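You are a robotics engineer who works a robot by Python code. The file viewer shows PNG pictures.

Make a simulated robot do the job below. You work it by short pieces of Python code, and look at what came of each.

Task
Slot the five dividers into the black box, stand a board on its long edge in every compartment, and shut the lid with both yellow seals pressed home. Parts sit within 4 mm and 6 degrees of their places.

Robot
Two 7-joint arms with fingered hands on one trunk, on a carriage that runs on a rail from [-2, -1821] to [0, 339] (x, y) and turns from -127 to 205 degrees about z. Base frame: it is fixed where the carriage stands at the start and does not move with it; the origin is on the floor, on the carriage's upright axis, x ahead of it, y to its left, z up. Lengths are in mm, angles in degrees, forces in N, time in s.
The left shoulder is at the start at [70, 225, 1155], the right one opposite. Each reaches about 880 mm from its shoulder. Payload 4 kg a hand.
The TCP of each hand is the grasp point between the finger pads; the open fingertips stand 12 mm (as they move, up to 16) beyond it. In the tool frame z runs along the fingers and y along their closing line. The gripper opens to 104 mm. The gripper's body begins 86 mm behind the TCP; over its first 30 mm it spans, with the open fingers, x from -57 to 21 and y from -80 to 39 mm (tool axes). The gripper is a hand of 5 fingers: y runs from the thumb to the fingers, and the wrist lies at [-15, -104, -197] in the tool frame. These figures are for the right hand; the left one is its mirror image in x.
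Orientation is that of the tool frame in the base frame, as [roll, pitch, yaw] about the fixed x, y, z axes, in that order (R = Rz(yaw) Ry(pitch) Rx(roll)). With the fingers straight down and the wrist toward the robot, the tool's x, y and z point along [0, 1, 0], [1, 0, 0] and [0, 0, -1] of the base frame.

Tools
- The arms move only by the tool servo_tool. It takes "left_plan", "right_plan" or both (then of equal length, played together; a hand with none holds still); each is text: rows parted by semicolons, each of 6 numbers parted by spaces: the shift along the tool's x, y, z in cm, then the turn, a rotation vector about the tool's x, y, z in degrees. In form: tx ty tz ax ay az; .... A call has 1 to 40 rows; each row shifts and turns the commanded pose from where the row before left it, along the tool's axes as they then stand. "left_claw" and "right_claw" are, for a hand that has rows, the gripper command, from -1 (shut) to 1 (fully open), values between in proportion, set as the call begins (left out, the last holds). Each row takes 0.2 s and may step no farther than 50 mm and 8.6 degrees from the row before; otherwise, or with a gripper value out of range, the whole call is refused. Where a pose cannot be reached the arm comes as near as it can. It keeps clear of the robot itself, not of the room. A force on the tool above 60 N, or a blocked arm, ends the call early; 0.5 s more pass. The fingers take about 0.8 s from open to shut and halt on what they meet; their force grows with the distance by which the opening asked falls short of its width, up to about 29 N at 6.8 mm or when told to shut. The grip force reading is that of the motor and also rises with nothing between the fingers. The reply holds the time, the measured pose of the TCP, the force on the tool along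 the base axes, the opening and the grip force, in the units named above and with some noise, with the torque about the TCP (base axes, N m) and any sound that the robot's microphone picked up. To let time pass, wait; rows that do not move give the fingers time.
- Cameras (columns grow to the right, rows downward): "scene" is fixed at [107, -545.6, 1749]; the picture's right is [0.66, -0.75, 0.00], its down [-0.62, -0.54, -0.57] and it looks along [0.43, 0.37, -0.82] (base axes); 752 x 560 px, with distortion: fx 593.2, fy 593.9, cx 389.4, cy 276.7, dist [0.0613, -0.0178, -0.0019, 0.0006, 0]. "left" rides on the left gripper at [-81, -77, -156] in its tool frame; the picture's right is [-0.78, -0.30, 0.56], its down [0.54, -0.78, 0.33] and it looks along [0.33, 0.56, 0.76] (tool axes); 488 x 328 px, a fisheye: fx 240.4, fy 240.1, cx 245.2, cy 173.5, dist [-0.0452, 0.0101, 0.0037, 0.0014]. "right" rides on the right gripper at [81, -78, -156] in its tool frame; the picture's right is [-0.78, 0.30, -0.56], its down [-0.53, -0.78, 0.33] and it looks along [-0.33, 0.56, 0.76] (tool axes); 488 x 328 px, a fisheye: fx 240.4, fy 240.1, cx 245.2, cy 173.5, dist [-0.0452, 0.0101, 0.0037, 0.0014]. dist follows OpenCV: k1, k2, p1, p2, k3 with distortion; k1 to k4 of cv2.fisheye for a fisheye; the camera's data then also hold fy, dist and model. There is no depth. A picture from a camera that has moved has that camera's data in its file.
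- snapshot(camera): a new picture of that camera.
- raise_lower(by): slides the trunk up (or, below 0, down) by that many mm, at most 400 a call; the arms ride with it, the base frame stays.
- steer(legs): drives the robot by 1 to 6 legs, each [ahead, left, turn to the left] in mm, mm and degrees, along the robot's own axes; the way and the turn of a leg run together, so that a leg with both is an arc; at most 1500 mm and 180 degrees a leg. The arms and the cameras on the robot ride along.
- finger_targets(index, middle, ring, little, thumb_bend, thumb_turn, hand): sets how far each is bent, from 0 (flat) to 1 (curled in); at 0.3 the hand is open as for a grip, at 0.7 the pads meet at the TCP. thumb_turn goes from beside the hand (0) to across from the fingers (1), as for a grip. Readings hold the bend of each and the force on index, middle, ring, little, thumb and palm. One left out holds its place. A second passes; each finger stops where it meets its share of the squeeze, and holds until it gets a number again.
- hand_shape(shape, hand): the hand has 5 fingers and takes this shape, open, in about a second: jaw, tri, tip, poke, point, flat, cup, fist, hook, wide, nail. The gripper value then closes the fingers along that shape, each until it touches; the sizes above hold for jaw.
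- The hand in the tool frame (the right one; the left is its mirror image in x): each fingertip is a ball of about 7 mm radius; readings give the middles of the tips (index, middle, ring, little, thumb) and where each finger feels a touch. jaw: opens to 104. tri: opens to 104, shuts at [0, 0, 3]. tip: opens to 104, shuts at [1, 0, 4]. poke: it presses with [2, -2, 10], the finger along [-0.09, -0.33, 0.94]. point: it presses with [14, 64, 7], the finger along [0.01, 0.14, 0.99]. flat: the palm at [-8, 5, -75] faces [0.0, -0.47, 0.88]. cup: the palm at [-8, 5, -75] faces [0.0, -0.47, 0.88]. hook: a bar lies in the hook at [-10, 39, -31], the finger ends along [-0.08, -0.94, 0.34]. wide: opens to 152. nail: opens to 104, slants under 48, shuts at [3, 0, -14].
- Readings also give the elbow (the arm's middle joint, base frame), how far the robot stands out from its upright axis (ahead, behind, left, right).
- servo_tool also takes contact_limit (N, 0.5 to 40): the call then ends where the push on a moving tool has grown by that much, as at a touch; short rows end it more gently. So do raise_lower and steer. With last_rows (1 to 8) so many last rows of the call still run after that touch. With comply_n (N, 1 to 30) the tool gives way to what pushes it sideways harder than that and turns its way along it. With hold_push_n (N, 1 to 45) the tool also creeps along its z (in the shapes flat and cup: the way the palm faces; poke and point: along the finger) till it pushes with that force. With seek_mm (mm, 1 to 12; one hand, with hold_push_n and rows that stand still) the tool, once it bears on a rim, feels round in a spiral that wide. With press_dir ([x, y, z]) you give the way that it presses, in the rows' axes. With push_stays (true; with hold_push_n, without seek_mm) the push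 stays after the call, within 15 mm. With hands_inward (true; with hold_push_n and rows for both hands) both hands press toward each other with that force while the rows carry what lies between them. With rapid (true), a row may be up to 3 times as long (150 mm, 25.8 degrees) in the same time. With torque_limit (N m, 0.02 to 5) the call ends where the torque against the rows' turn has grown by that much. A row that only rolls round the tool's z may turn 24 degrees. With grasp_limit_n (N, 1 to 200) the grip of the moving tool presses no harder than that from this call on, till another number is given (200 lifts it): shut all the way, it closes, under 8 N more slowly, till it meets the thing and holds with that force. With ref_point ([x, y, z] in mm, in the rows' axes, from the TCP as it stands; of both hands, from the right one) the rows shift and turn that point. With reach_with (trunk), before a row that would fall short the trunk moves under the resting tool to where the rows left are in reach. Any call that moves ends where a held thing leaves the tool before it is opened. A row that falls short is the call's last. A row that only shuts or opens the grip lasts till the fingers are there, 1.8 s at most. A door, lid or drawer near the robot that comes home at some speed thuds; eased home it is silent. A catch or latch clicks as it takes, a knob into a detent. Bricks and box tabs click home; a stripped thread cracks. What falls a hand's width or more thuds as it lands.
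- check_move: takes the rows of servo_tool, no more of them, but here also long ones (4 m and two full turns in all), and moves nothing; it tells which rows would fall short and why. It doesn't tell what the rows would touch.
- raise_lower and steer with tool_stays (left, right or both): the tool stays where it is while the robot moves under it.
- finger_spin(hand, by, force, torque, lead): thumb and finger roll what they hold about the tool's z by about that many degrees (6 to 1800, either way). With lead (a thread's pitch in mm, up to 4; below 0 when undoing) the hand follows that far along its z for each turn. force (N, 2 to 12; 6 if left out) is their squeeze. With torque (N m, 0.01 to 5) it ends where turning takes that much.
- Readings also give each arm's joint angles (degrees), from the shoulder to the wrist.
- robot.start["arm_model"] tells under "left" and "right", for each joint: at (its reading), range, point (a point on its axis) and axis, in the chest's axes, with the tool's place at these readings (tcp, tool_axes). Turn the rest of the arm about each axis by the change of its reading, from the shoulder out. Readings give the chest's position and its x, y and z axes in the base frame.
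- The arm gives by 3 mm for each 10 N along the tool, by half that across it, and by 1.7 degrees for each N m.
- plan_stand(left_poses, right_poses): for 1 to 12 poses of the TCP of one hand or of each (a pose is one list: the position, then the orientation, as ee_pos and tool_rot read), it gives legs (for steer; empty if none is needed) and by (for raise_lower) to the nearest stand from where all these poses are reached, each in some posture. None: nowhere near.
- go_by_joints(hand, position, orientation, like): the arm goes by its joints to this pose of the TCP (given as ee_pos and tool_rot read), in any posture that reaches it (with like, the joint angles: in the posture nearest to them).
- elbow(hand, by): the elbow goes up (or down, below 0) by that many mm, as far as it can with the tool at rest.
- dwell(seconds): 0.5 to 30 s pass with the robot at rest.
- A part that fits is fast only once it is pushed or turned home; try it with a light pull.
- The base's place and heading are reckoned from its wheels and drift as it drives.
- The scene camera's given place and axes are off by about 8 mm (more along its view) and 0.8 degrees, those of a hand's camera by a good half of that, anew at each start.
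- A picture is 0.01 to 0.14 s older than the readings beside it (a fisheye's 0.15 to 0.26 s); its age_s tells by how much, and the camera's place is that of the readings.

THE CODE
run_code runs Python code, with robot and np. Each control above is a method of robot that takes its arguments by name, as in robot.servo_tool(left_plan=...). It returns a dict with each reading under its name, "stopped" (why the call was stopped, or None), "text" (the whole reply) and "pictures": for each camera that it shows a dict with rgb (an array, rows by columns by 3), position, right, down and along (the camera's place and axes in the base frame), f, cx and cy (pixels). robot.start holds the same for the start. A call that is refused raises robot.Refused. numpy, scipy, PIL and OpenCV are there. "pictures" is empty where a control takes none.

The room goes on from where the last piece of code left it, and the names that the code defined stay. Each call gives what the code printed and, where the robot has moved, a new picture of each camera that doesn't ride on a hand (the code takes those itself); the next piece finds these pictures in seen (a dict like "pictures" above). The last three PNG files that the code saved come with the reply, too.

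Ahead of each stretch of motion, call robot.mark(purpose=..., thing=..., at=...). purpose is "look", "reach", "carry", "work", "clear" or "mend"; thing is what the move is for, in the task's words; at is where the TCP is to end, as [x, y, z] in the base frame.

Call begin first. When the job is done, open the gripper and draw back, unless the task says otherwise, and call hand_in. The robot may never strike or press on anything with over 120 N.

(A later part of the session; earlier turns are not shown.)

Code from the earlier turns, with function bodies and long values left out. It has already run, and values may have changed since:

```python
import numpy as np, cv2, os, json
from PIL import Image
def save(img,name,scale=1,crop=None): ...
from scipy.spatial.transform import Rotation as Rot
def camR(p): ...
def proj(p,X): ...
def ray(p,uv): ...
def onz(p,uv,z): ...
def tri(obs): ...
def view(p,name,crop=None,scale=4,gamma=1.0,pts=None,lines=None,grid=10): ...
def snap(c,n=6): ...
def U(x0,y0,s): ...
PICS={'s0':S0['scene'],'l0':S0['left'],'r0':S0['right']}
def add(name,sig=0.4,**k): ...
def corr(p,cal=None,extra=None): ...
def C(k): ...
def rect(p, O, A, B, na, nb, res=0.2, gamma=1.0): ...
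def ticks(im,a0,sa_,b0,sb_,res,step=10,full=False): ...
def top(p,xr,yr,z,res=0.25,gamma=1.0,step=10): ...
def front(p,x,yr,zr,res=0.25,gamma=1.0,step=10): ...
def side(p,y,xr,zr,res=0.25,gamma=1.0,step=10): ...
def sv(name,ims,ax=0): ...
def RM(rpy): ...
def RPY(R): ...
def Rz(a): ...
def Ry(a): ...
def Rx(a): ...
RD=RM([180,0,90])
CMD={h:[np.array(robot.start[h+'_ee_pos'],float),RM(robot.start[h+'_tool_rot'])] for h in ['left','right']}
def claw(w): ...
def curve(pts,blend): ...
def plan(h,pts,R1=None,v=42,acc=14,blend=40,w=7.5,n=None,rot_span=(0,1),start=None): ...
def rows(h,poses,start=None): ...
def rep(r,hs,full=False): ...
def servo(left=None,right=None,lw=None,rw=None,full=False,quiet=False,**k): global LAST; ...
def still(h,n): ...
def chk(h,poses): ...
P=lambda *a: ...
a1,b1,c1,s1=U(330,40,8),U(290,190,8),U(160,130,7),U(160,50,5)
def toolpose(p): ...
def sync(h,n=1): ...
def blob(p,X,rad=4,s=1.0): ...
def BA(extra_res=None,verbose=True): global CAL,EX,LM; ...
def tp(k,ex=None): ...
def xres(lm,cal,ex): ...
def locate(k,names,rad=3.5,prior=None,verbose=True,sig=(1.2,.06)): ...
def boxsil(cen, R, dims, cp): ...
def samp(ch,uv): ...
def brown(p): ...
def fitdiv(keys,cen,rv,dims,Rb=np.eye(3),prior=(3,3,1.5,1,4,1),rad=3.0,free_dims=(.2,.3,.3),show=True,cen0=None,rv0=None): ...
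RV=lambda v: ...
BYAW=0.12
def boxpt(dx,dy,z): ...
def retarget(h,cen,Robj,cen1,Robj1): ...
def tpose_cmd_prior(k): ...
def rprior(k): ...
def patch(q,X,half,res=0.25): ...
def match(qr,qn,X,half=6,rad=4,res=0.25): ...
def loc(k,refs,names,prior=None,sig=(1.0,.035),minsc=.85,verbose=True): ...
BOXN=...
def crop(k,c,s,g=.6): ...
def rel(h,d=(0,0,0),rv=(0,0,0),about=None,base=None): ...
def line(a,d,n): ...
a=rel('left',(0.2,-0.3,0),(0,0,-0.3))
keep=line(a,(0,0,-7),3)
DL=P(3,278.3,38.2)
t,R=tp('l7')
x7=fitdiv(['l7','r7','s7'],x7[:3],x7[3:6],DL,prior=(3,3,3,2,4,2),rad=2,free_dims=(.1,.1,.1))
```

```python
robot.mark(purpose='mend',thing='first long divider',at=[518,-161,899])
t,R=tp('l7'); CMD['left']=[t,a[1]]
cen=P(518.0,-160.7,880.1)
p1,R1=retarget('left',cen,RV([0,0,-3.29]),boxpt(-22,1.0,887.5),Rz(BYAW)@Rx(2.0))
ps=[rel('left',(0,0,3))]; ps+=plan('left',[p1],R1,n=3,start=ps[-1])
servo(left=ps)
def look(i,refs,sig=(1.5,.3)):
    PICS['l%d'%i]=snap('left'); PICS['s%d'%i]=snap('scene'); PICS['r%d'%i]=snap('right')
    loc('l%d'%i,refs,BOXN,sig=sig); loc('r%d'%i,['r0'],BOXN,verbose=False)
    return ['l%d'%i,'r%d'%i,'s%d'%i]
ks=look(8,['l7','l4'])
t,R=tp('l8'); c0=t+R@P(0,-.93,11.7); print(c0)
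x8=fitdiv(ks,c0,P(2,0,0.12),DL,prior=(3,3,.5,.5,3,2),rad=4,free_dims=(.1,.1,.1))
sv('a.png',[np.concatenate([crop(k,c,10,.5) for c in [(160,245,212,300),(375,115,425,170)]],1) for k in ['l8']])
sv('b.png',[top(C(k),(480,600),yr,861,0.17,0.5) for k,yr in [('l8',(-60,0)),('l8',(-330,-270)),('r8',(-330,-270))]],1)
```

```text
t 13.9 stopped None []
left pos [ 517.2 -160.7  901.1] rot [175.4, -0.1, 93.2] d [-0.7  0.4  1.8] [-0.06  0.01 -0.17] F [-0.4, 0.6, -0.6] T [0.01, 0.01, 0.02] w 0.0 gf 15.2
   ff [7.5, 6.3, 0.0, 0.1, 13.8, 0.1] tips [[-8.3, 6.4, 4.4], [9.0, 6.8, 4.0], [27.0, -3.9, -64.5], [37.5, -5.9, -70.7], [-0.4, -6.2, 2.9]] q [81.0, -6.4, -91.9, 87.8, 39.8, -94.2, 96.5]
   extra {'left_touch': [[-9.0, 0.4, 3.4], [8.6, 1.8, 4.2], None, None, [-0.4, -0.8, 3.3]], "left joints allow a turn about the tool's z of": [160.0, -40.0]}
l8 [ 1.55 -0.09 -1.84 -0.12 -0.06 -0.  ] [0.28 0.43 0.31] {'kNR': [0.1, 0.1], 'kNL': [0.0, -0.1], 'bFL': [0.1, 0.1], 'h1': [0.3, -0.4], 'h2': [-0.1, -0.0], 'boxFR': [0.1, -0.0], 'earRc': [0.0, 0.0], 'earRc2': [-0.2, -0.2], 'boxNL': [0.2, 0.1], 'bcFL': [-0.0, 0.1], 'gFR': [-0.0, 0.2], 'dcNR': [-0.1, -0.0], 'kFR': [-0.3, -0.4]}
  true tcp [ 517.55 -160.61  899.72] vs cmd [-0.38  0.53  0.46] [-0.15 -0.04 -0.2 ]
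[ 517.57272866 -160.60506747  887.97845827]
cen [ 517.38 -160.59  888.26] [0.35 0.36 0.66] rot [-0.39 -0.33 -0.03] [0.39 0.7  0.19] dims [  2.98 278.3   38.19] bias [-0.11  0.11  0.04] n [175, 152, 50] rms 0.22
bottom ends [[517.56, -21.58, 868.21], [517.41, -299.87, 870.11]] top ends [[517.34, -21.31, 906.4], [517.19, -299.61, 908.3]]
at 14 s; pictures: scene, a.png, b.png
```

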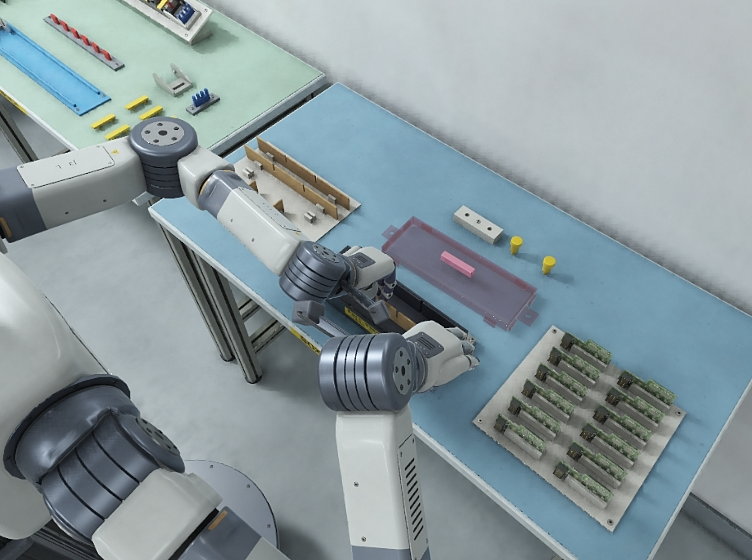

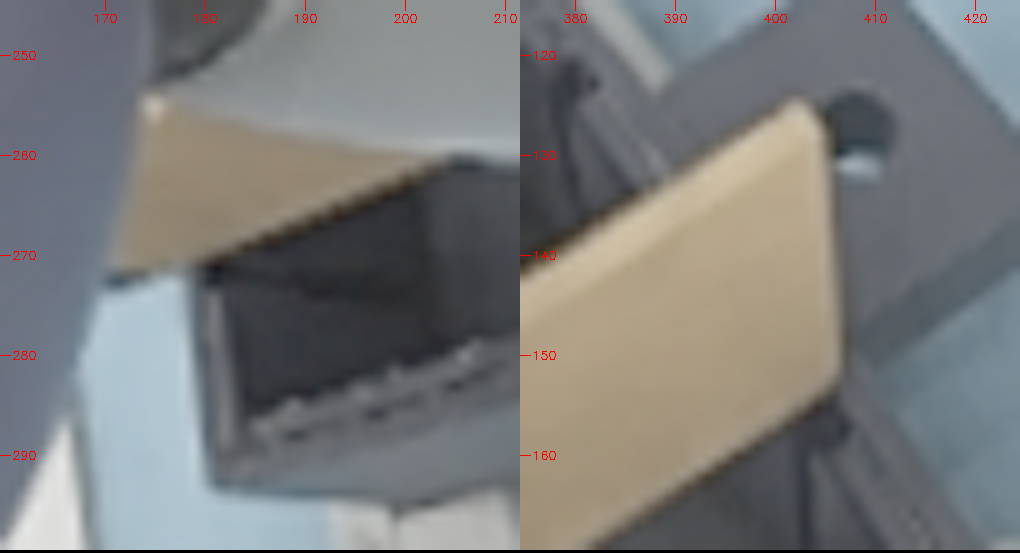

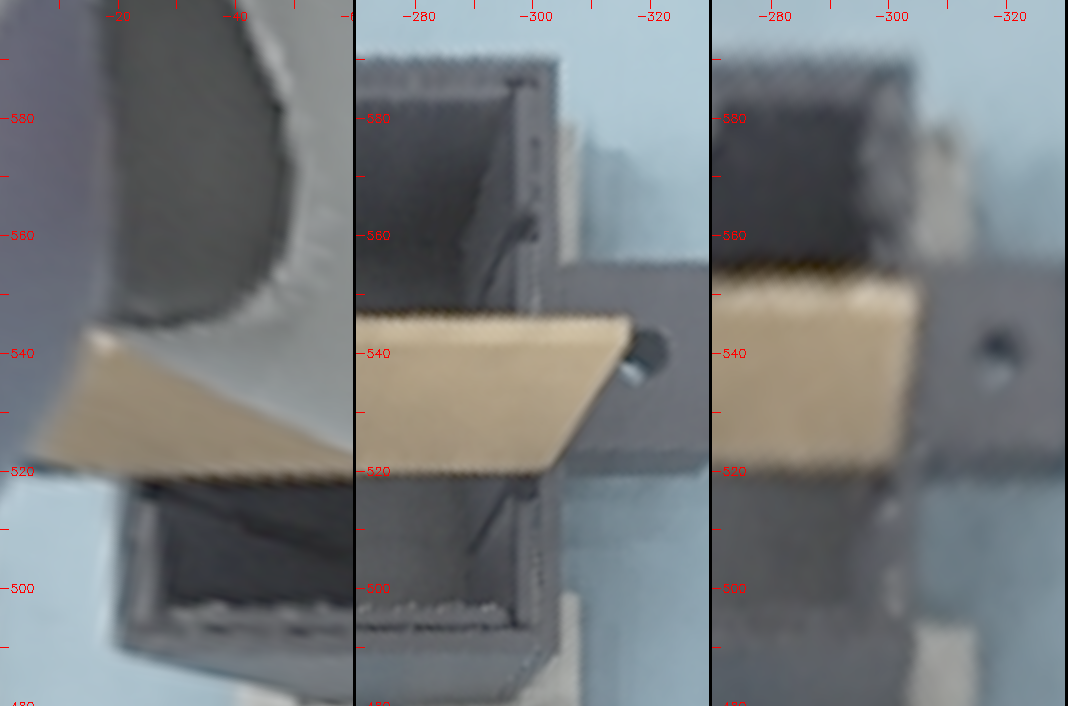

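```python
robot.mark(purpose='carry',thing='first long divider',at=[518,-162,860])
t,R=tp('l8'); CMD['left']=[t,R]
p1,R1=retarget('left',P(517.45,-160.6,888.1),RV([-0.3,0,0]),boxpt(-22,0.9,879.3),Rz(BYAW)@Rx(2.0))
servo(left=plan('left',[p1],R1,n=4))
ks=look(9,['l7','l8'])
t,R=tp('l9'); c0=t+R@P(0,-.93,11.7); print(c0)
x9=fitdiv(ks,c0,P(2,0,0.12),DL,prior=(3,3,.5,.5,3,2),rad=4,free_dims=(.1,.1,.1))
sv('a.png',[np.concatenate([crop(k,c,10,.5) for c in [(160,245,212,300),(375,115,425,170)]],1) for k in ['l9']])
sv('b.png',[top(C(k),(480,600),yr,861,0.17,0.5) for k,yr in [('l9',(-60,0)),('l9',(-330,-270)),('r9',(-330,-270))]],1)
```

```text
t 15.0 stopped None []
left pos [ 516.1 -160.6  892.4] rot [175.3, -2.2, 93.3] d [-1.9  1.   1.5] [-0.11  0.06  0.01] F [-1.3, -1.1, -1.1] T [0.01, 0.02, -0.01] w 0.0 gf 14.6
   ff [7.5, 6.4, 0.0, 0.1, 13.9, 0.1] tips [[-8.3, 6.4, 4.4], [9.0, 6.8, 4.0], [27.0, -3.9, -64.5], [37.5, -5.9, -70.7], [-0.4, -6.2, 2.9]] q [80.6, -7.8, -93.0, 85.8, 39.7, -94.7, 95.6]
   extra {'left_touch': [[-8.7, -0.2, 3.2], [9.4, 2.2, 4.5], None, None, [0.0, -0.7, 2.6]], "left joints allow a turn about the tool's z of": [160.0, -40.0]}
l9 [-0.48 -0.31 -0.55 -0.07  0.02 -0.05] [0.2  0.35 0.29] {'kNR': [-0.1, 0.1], 'kNL': [-0.1, -0.1], 'bFL': [-0.0, -0.0], 'h1': [0.1, -0.1], 'h2': [0.0, 0.0], 'boxFR': [-0.0, 0.0], 'earRc': [-0.0, 0.0], 'earRc2': [-0.2, -0.2], 'boxNL': [0.2, 0.1], 'bcFL': [0.1, -0.0], 'gFR': [0.3, 0.1], 'dcNR': [0.0, -0.0], 'earR': [0.0, 0.0], 'kFR': [0.1, -0.2], 'dNR': [-0.2, 0.9]}
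  true tcp [ 517.62 -161.25  890.57] vs cmd [-0.33  0.37 -0.34] [-0.13  0.08 -0.05]
[ 517.62415737 -160.79850491  878.83976628]
cen [ 517.54 -160.72  878.76] [0.25 0.38 0.46] rot [ 1.73 -0.28  0.02] [0.35 0.72 0.18] dims [  2.99 278.3   38.2 ] bias [-0.12  0.09  0.05] n [162, 116, 35] rms 0.16
bottom ends [[517.58, -21.05, 863.88], [517.69, -299.22, 855.46]] top ends [[517.39, -22.21, 902.06], [517.5, -300.38, 893.64]]
at 15 s; pictures: scene, a.png, b.png
```

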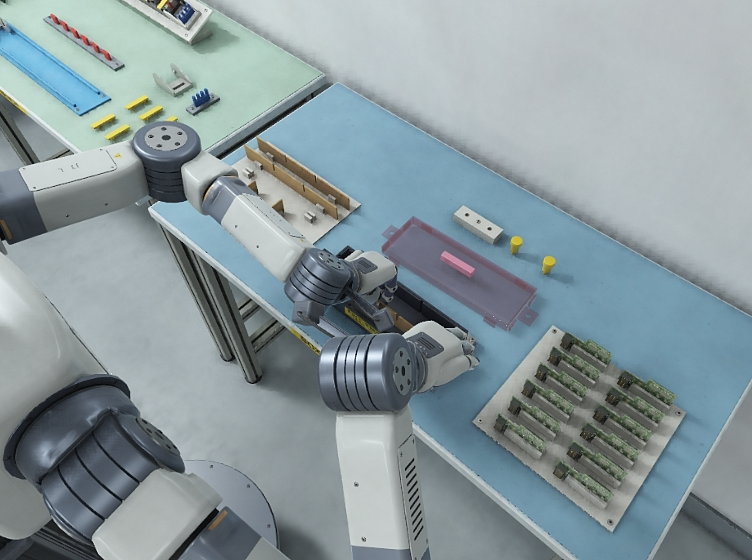

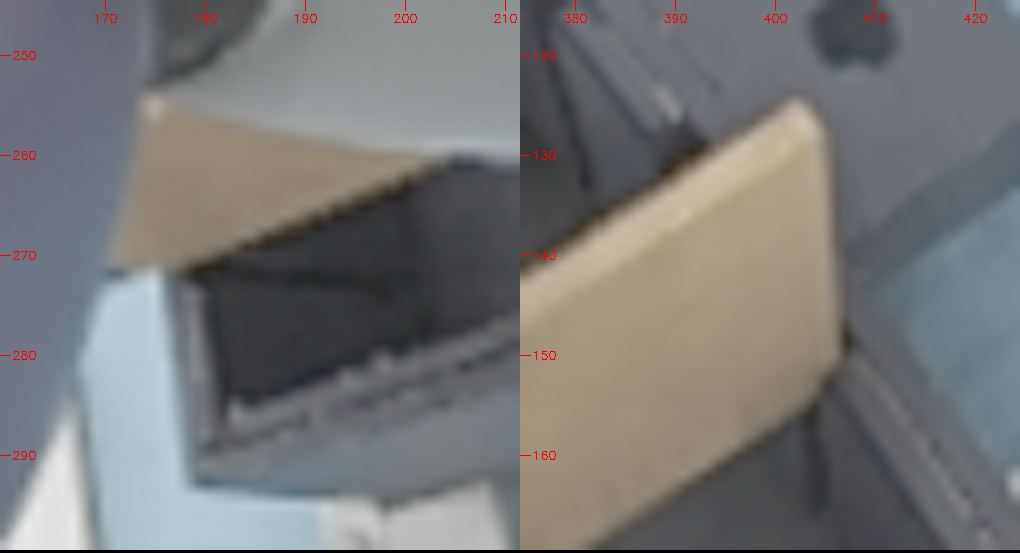

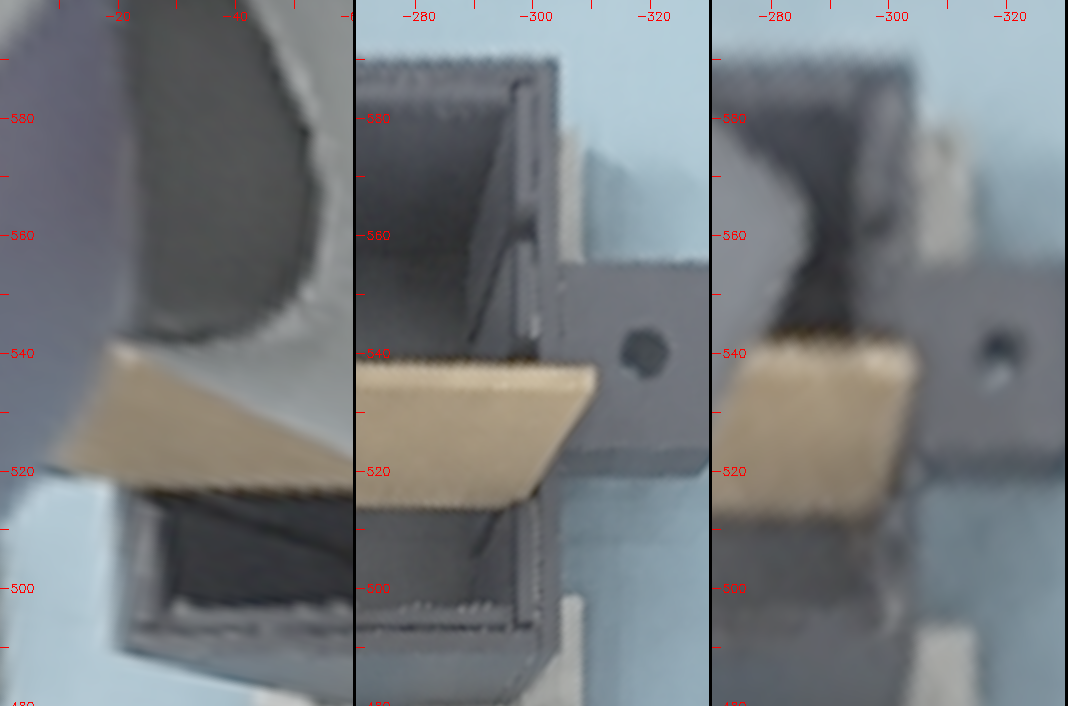

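```python
a=rel('left',(0.2,-2.4,0))
b=rel('left',(0,0.2,-9),(-1.6,0,0),base=a)
ps=[a,a]+plan('left',[b[0]],b[1],n=3,start=a)
servo(left=ps)
ks=look(10,['l9','l7'])
t,R=tp('l10'); c0=t+R@P(0,-.93,11.7); print(c0)
sv('a.png',[np.concatenate([crop(k,c,10,.5) for c in [(160,245,212,300),(375,115,425,170)]],1) for k in ['l10']])
x10=fitdiv(ks,c0,P(0.1,0,0.12),DL,prior=(3,3,.5,.5,3,2),rad=4,free_dims=(.1,.1,.1))
sv('b.png',[top(C(k),(480,600),yr,861,0.17,0.5) for k,yr in [('l10',(-60,0)),('l10',(-330,-270)),('r10',(-330,-270))]],1)
```

```text
t 16.5 stopped None []
left pos [ 517.3 -163.6  882.3] rot [175.5, -1.2, 93.4] d [-0.9  0.2  0.4] [0.48 0.21 0.12] F [-0.2, 3.1, -0.1] T [0.0, 0.0, 0.02] w 0.0 gf 15.3
   ff [8.0, 6.3, 0.0, 0.0, 14.3, 0.0] tips [[-8.3, 6.4, 4.4], [9.0, 6.8, 4.0], [27.0, -3.9, -64.5], [37.5, -5.9, -70.7], [0.6, -6.2, 2.9]] q [79.4, -7.7, -93.4, 85.5, 38.6, -93.6, 96.4]
   extra {'left_touch': [[-9.4, 0.9, 3.2], [9.5, 1.8, 4.5], None, None, [0.3, -1.3, 3.1]], "left joints allow a turn about the tool's z of": [160.0, -40.0]}
l10 [ 0.19  2.11 -1.1  -0.32 -0.03 -0.07] [0.24 0.41 0.32] {'kNR': [0.6, -0.8], 'kNL': [0.2, 0.1], 'bFL': [0.0, -0.0], 'h1': [-0.0, -0.2], 'h2': [0.1, -0.2], 'boxFR': [-0.2, 0.1], 'earRc': [-0.2, 0.1], 'earRc2': [-0.3, -0.3], 'boxNL': [-0.2, 0.1], 'bcFL': [0.2, -0.1], 'gFR': [0.0, 0.1], 'earR': [0.0, -0.0], 'kFR': [1.6, 0.2]}
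  true tcp [ 518.18 -161.9   881.85] vs cmd [ 0.03  1.92 -0.06] [ 0.21  0.13 -0.01]
[ 518.17353457 -161.70783837  870.11057087]
cen [ 517.76 -162.49  870.1 ] [0.31 0.52 0.49] rot [-0.26  0.86  0.68] [0.52 1.12 0.32] dims [  2.99 278.3   38.19] bias [-0.28  0.17  0.05] n [88, 43, 29] rms 0.17
bottom ends [[515.81, -23.44, 850.38], [519.13, -301.71, 851.64]] top ends [[516.39, -23.26, 888.57], [519.7, -301.53, 889.83]]
at 17 s; pictures: scene, a.png, b.png
```

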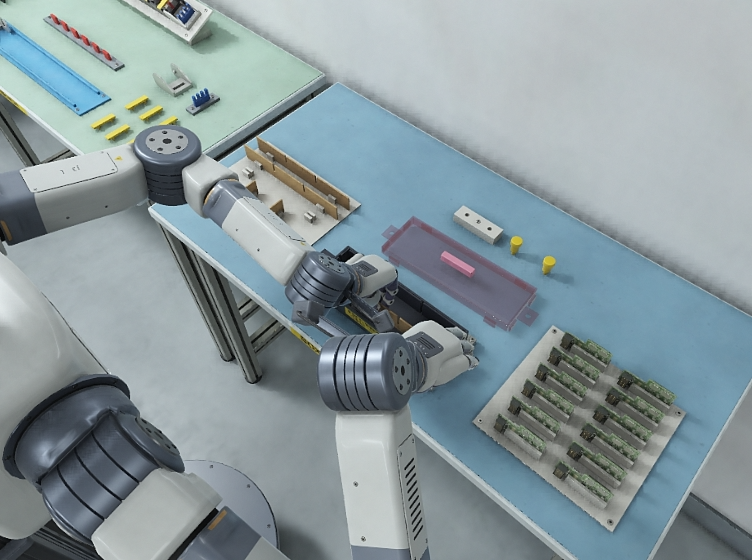

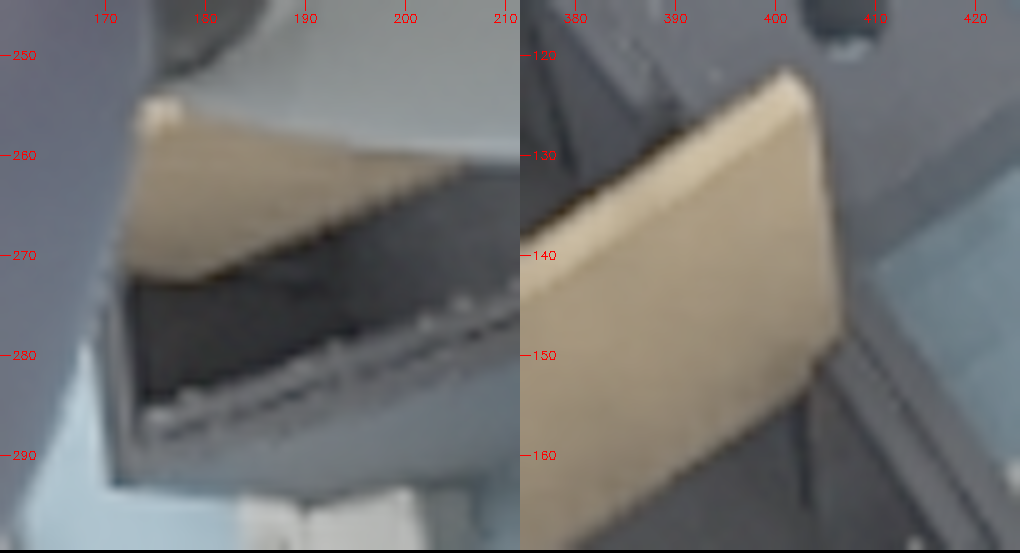

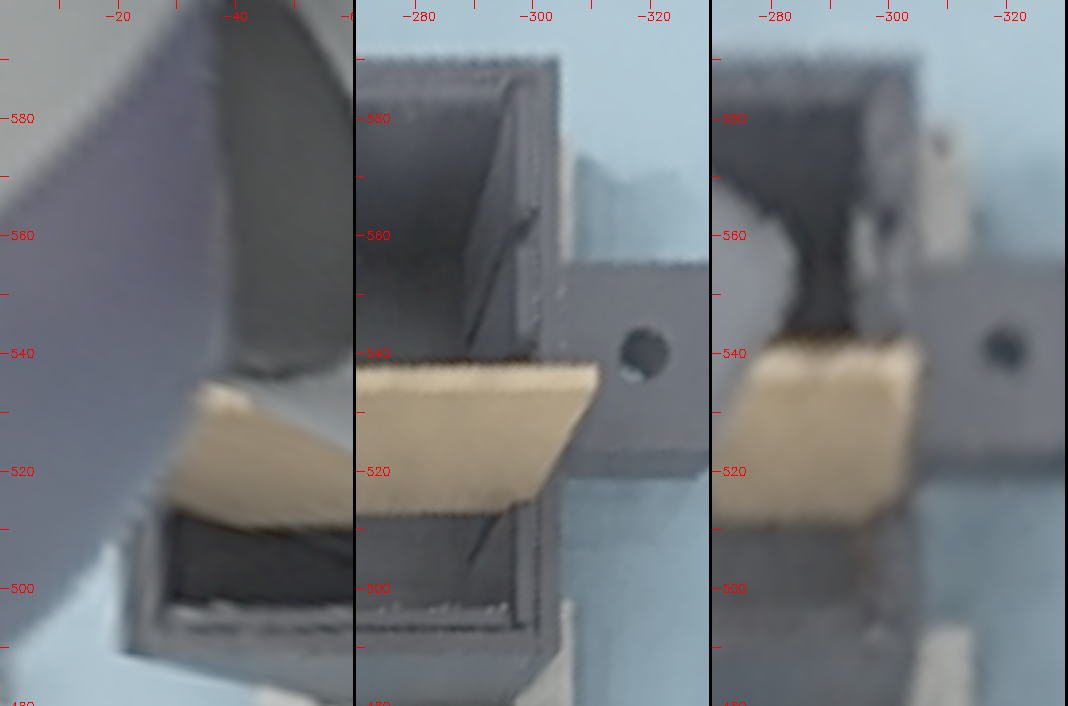

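```python
a=rel('left',(0,1.4,-4))
r=servo(left=[a]+line(a,(0,0,-15),3),contact_limit=4)
PICS['l11']=snap('left',3)
sv('a.png',[crop('l11',(150,100,440,310),5,.55)])
```

```text
t 17.7 stopped None []
left pos [ 516.6 -161.7  864.6] rot [175.5, -1.2, 93.3] d [-1.6  0.7  1.7] [0.48 0.21 0.02] F [-0.6, 0.0, -0.1] T [0.02, -0.01, 0.02] w 0.0 gf 15.3
   ff [7.7, 6.5, 0.0, 0.1, 14.3, 0.0] tips [[-8.3, 6.4, 4.4], [9.0, 6.8, 4.0], [27.0, -3.9, -64.5], [37.5, -5.9, -70.7], [0.6, -6.7, 2.9]] q [75.8, -7.4, -92.5, 84.9, 34.9, -93.6, 95.1]
   extra {'left_touch': [[-9.0, 1.2, 3.3], [9.0, 2.0, 4.0], None, None, [0.1, -0.8, 3.9]], "left joints allow a turn about the tool's z of": [160.0, -40.0]}
at 18 s; pictures: scene, a.png
```

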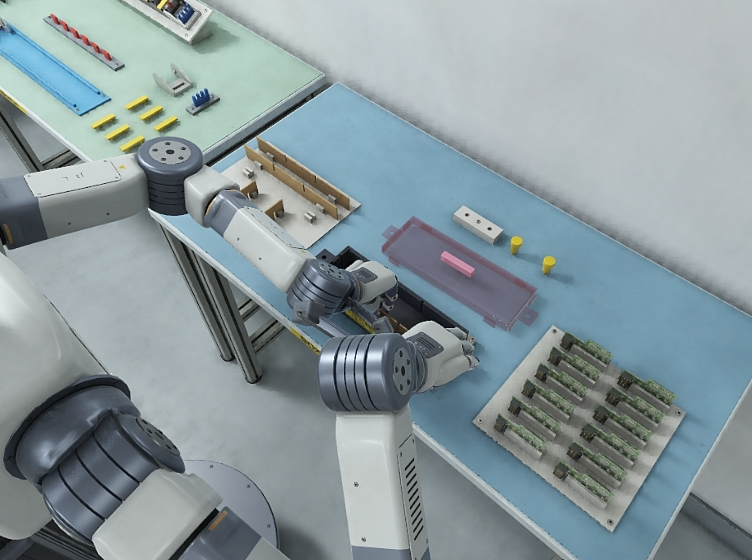

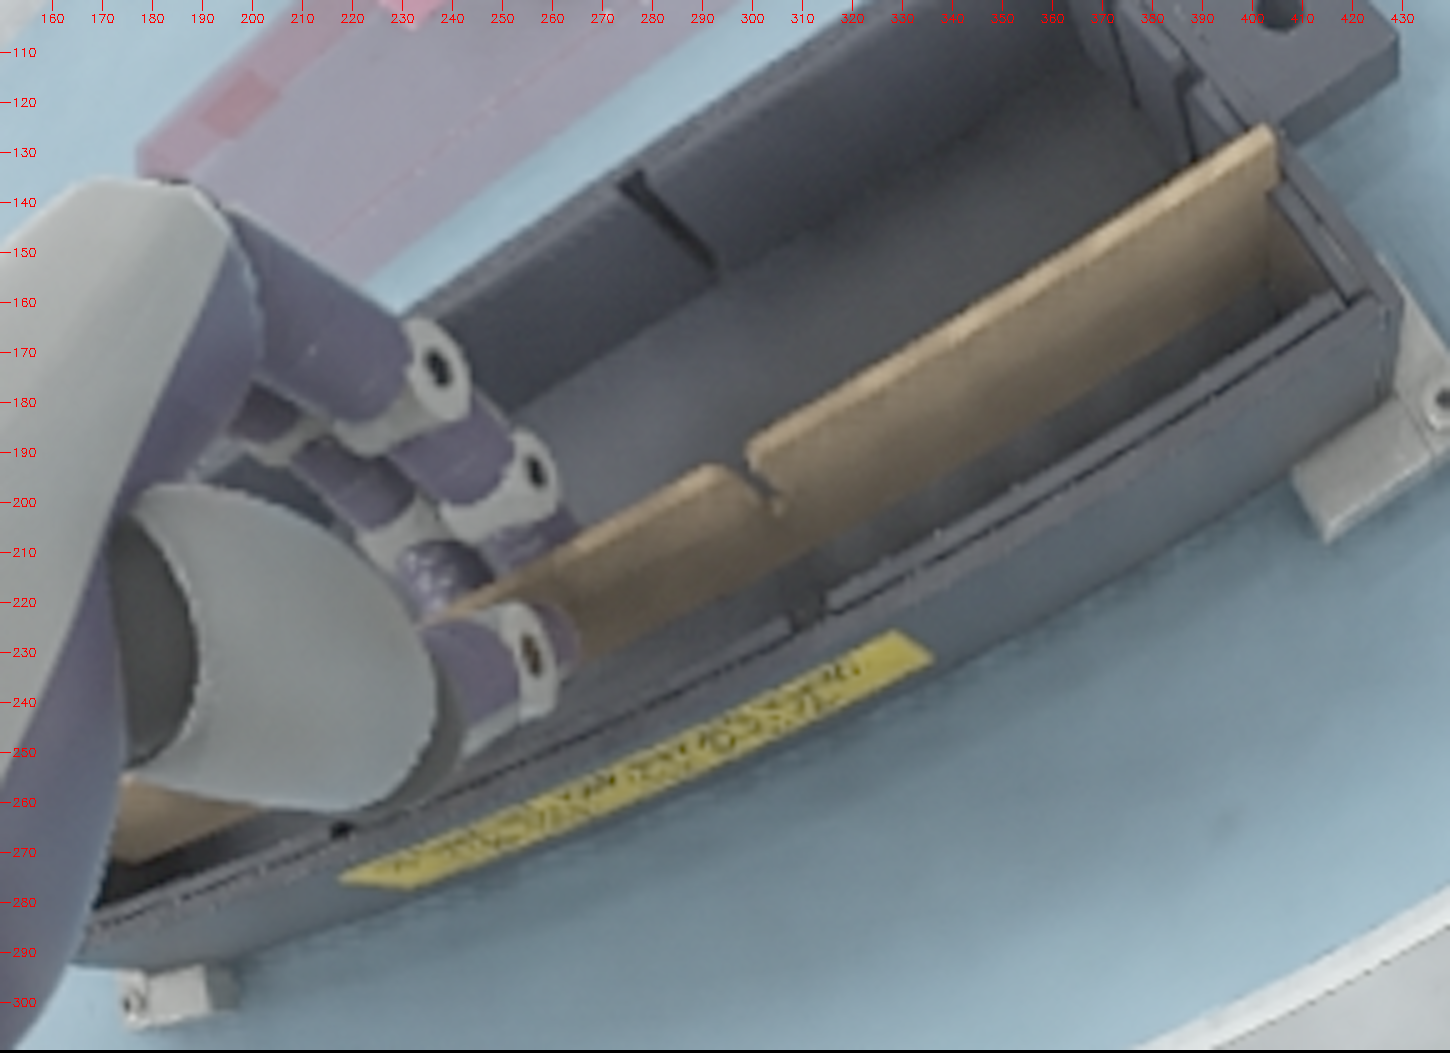

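```python
robot.mark(purpose='clear',thing='first long divider',at=[518,-162,895])
r=servo(left=still('left',1),lw=8)
PICS['l12']=snap('left',3)
sv('a.png',[crop('l12',(150,100,440,310),5,.55)])
fitdiv(['l1','s4'],P(645.2,203.4,842.2),P(0,0,.12),DL,prior=(3,3,.3,.1,2,.3),free_dims=(.1,.1,.1),show=False);
```

```text
t 19.1 stopped None []
left pos [ 516.8 -161.8  864.8] rot [175.5, -1.2, 93.4] d [-1.4  0.6  1.9] [0.48 0.21 0.12] F [0.9, -0.7, -0.6] T [-0.02, 0.01, -0.03] w 8.2 gf 0.0
   ff [0.0, 0.1, 0.0, 0.0, 0.1, 0.0] tips [[-8.3, 11.5, 4.0], [9.5, 11.2, 3.6], [24.7, -7.0, -58.9], [36.5, -7.7, -66.3], [-0.2, -11.1, 3.1]] q [75.8, -7.4, -92.6, 84.8, 34.9, -93.5, 95.1]
   extra {'left_mean force': [-0.25, -0.21, -0.32], 'right_mean force': [-0.02, 0.07, -0.02], "left joints allow a turn about the tool's z of": [160.0, -40.0]}
cen [644.01 204.35 843.71] [0.37 0.41 0.66] rot [-0.04  0.77  0.02] [0.11 1.03 0.08] dims [  2.99 278.3   38.2 ] bias [-0.34 -0.25] n [82, 268] rms 0.1
bottom ends [[643.71, 343.48, 824.53], [643.8, 65.19, 824.7]] top ends [[644.22, 343.51, 862.72], [644.31, 65.21, 862.9]]
at 19 s; pictures: scene, a.png
```

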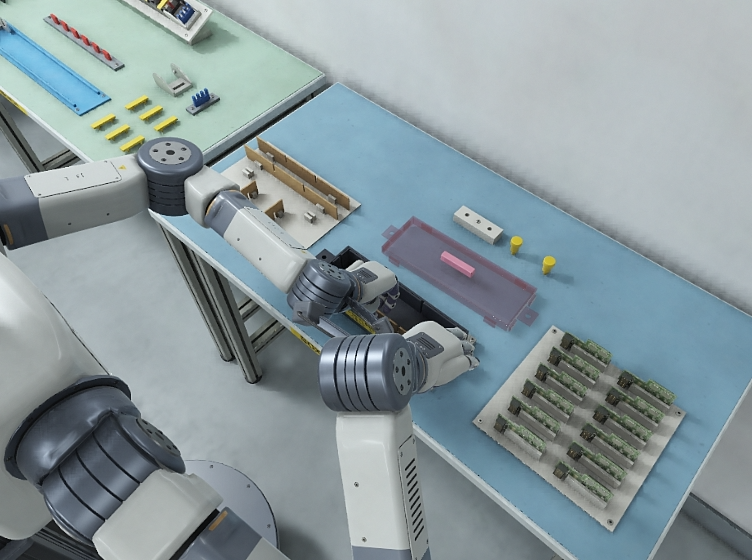

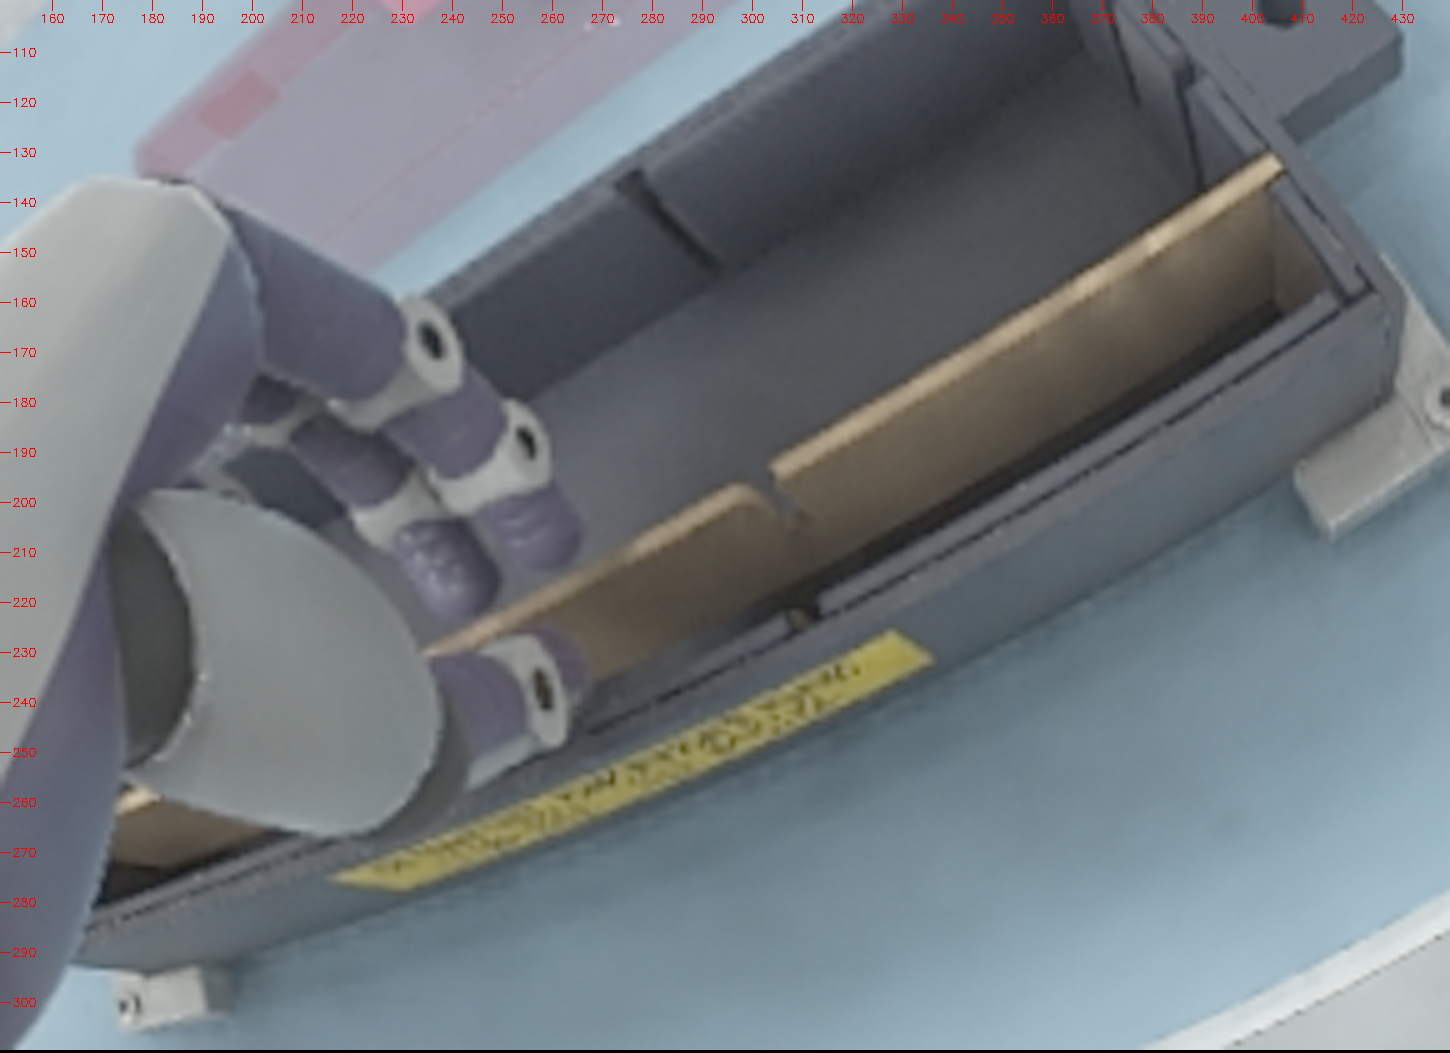

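```python
robot.mark(purpose='reach',thing='second long divider',at=[645,204,859])
RP=Rz(BYAW)@Ry(-4.0)@RD
p0=CMD['left'][0]
servo(left=plan('left',[P(p0[0],p0[1],905),P(644.8,203.8,905),P(644.8,203.8,879)],RP,v=42,acc=12,blend=[25,18],rot_span=(.08,.9)))
RACKN=['dNR','kFL','dcNR','lidL','L3tr','L2tr','S2tf','S2tn','boxFL','dcFR','h1']
PICS['l13']=snap('left'); PICS['s13']=snap('scene')
loc('l13',['l1','l3'],RACKN,sig=(1.2,.15))
sv('a.png',[top(C(k),(620,700),(50,360),861.5,0.22) for k in ['l13','l1']])
view(PICS['s13'],'b.png',(290,220,480,370),6,.7)
```

```text
t 22.3 stopped None []
left pos [642.9 203.1 883.8] rot [176.2, -0.3, 90.4] d [-1.9 -0.7  4.8] [0.3  0.2  0.28] F [0.8, -0.9, -0.3] T [0.0, -0.01, 0.01] w 8.2 gf 0.0
   ff [0.1, 0.1, 0.0, 0.1, 0.0, 0.0] tips [[-8.3, 11.5, 4.0], [9.5, 11.2, 3.6], [25.0, -6.2, -54.7], [36.0, -9.1, -62.6], [0.5, -12.3, 2.9]] q [76.6, 46.1, -85.9, 98.1, 44.3, -63.3, 62.4]
   extra {"left joints allow a turn about the tool's z of": [150.0, -160.0]}
l13 [ 0.63  0.27  0.59  0.06 -0.01  0.1 ] [0.51 0.44 0.3 ] {'dNR': [0.0, -0.0], 'lidL': [0.0, 0.0], 'L3tr': [-0.1, -0.1], 'L2tr': [1.2, 0.0], 'dcFR': [-2.6, 0.1]}
  true tcp [643.22 204.36 882.94] vs cmd [-1.58  0.56  3.94] [0.33 0.24 0.25]
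at 22 s; pictures: scene, a.png, b.png
```

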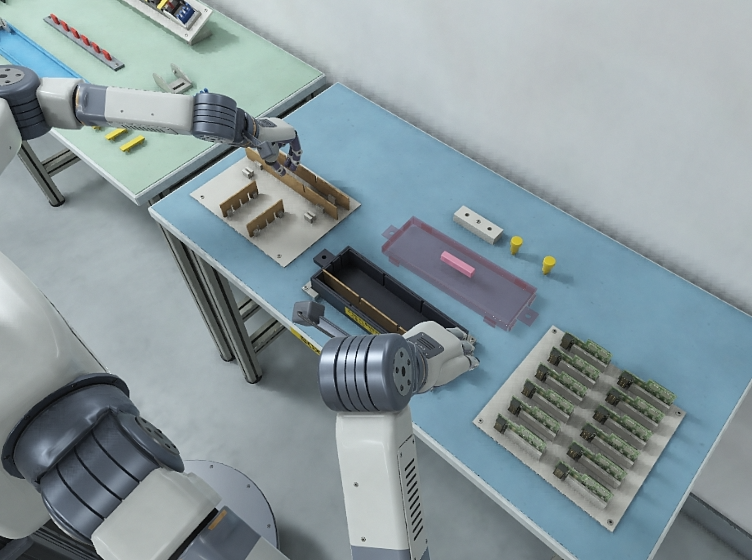

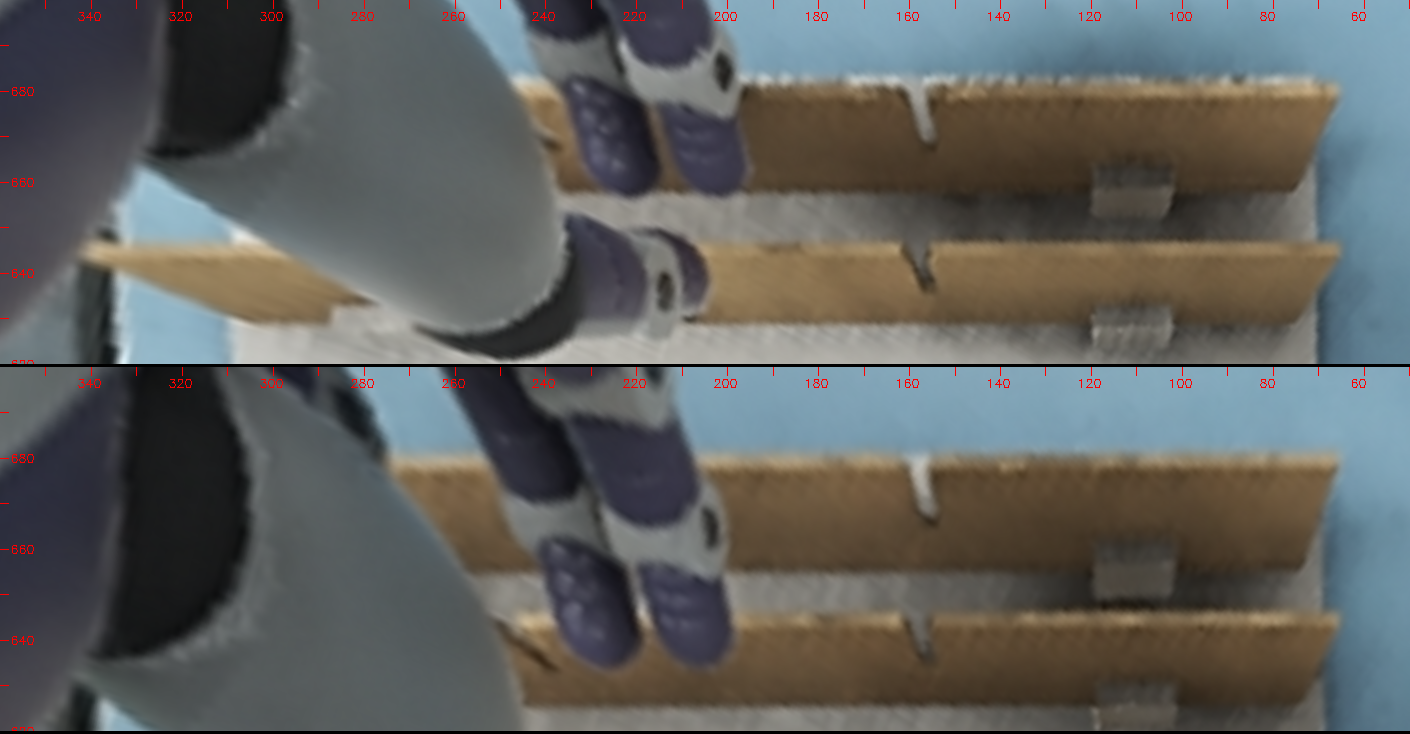

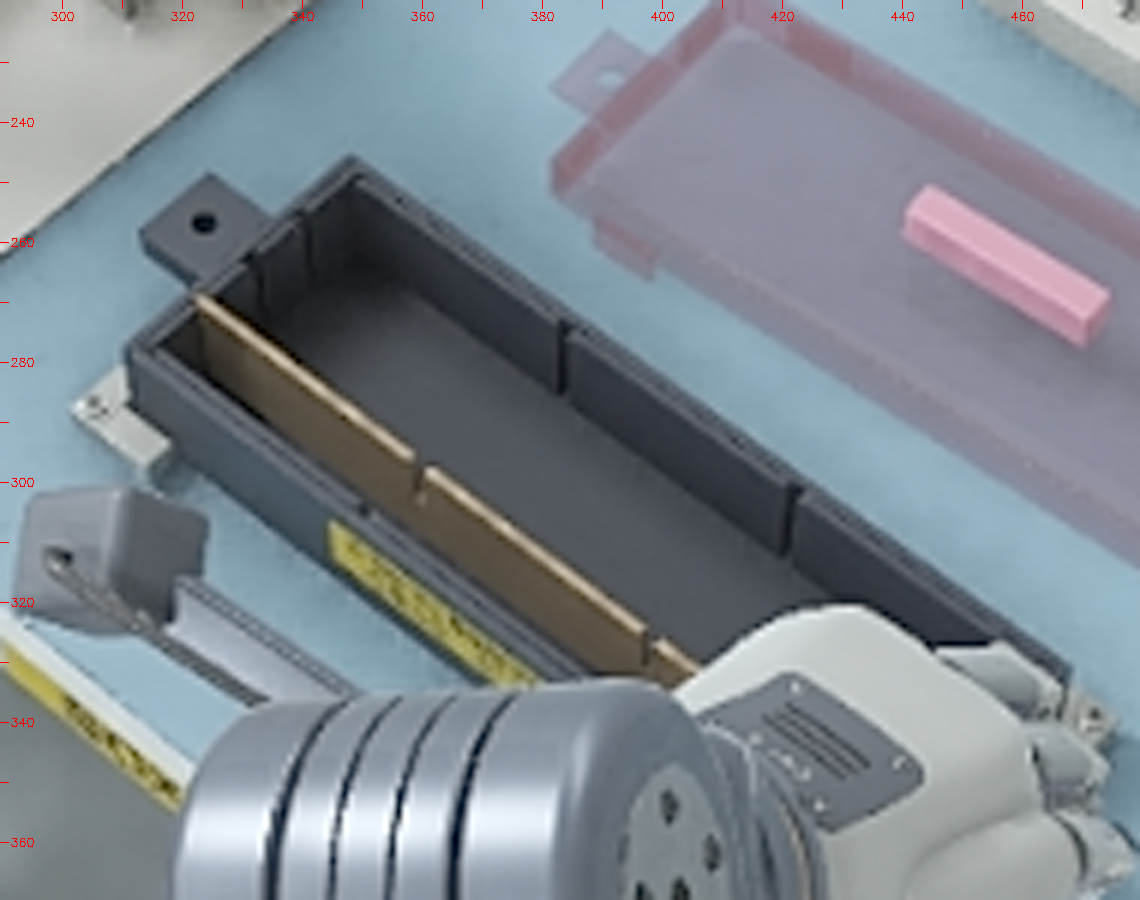

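```python
t,R=tp('l13'); CMD['left']=[t,R]
r=servo(left=plan('left',[P(644.8,203.8,874),P(644.8,203.8,859)],RP,acc=5,blend=6),lw=13)
if max(r['left_finger forces'])<2:
    r=servo(left=still('left',1),lw=0,grasp_limit_n=15)
PICS['l14']=snap('left'); PICS['s14']=snap('scene')
loc('l14',['l13','l3'],['dNR','kFL','dcNR','lidL','L3tr','S2tf','S2tn'],sig=(1.2,.15))
x14=fitdiv(['l14','s14'],P(644.8,203.8,842.5),P(0,0,.12),DL,prior=(3,3,.5,.2,3,.5),free_dims=(.1,.1,.1),show=False)
def inhand(k,x,Rb=np.eye(3)):
    t,R=tp(k); a=R.T@(x[:3]-t); Q=R.T@RV(x[3:6])@Rb; print('in hand',a.round(2),np.degrees(Rot.from_matrix(RD@Q@Rb.T).as_rotvec()).round(2)); return a,Q
IH=inhand('l14',x14)
sv('a.png',[crop('l14',(150,100,440,310),4,.8)])
```

```text
t 23.6 stopped None []
left pos [644.5 202.2 858. ] rot [175.8, 0.0, 90.0] d [-0.3 -1.6 -1. ] [ 0.   -0.2  -0.12] F [0.5, -0.2, -0.4] T [0.02, -0.03, 0.0] w 13.9 gf 0.1
   ff [0.0, 0.0, 0.0, 0.0, 0.0, 0.2] tips [[-9.3, 14.5, 3.7], [9.1, 13.7, 4.3], [25.0, -6.2, -54.7], [36.0, -9.1, -62.6], [-0.4, -14.2, 2.6]] q [73.8, 45.6, -86.3, 96.7, 41.5, -60.4, 63.2]
   extra {"left joints allow a turn about the tool's z of": [140.0, -150.0]}
t 24.8 stopped None []
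left pos [644.8 202.1 857.7] rot [175.8, 0.0, 90.0] d [ 0.  -1.7 -1.3] [ 0.   -0.2  -0.12] F [0.1, -0.2, 0.5] T [0.04, -0.01, -0.01] w 0.8 gf 14.3
   ff [4.1, 6.6, 0.0, 0.0, 10.3, 0.1] tips [[-8.4, 5.9, 3.9], [9.0, 5.9, 4.1], [25.2, -7.3, -58.4], [35.9, -7.7, -65.2], [-0.1, -6.9, 2.2]] q [73.8, 45.6, -86.3, 96.7, 41.5, -60.3, 63.2]
   extra {'left_mean force': [0.22, 0.11, 0.18], 'left_touch': [[-8.2, 0.7, 2.9], [8.3, 1.0, 4.0], None, None, [-0.2, -2.4, 2.2]], 'right_mean force': [-0.11, -0.04, -0.05], "left joints allow a turn about the tool's z of": [140.0, -150.0]}
l14 [ 0.06  0.87  1.23 -0.02 -0.04  0.06] [0.39 0.42 0.42] {'lidL': [-0.1, -0.1], 'L3tr': [0.1, 0.1], 'S2tf': [-0.0, 0.0]}
  true tcp [644.81 204.   857.59] vs cmd [ 0.01  0.2  -1.41] [ 0.11 -0.29 -0.2 ]
cen [644.31 204.23 843.46] [0.45 0.41 0.84] rot [-0.04 -3.09 -0.06] [0.18 1.1  0.1 ] dims [  3.   278.31  38.2 ] bias [-0.22  0.11] n [114, 95] rms 0.19
bottom ends [[645.48, 343.37, 824.3], [645.21, 65.06, 824.46]] top ends [[643.42, 343.39, 862.45], [643.15, 65.09, 862.61]]
in hand [ 0.2  -1.55 14.06] [-0.14  1.2   0.04]
at 25 s; pictures: scene, a.png
```

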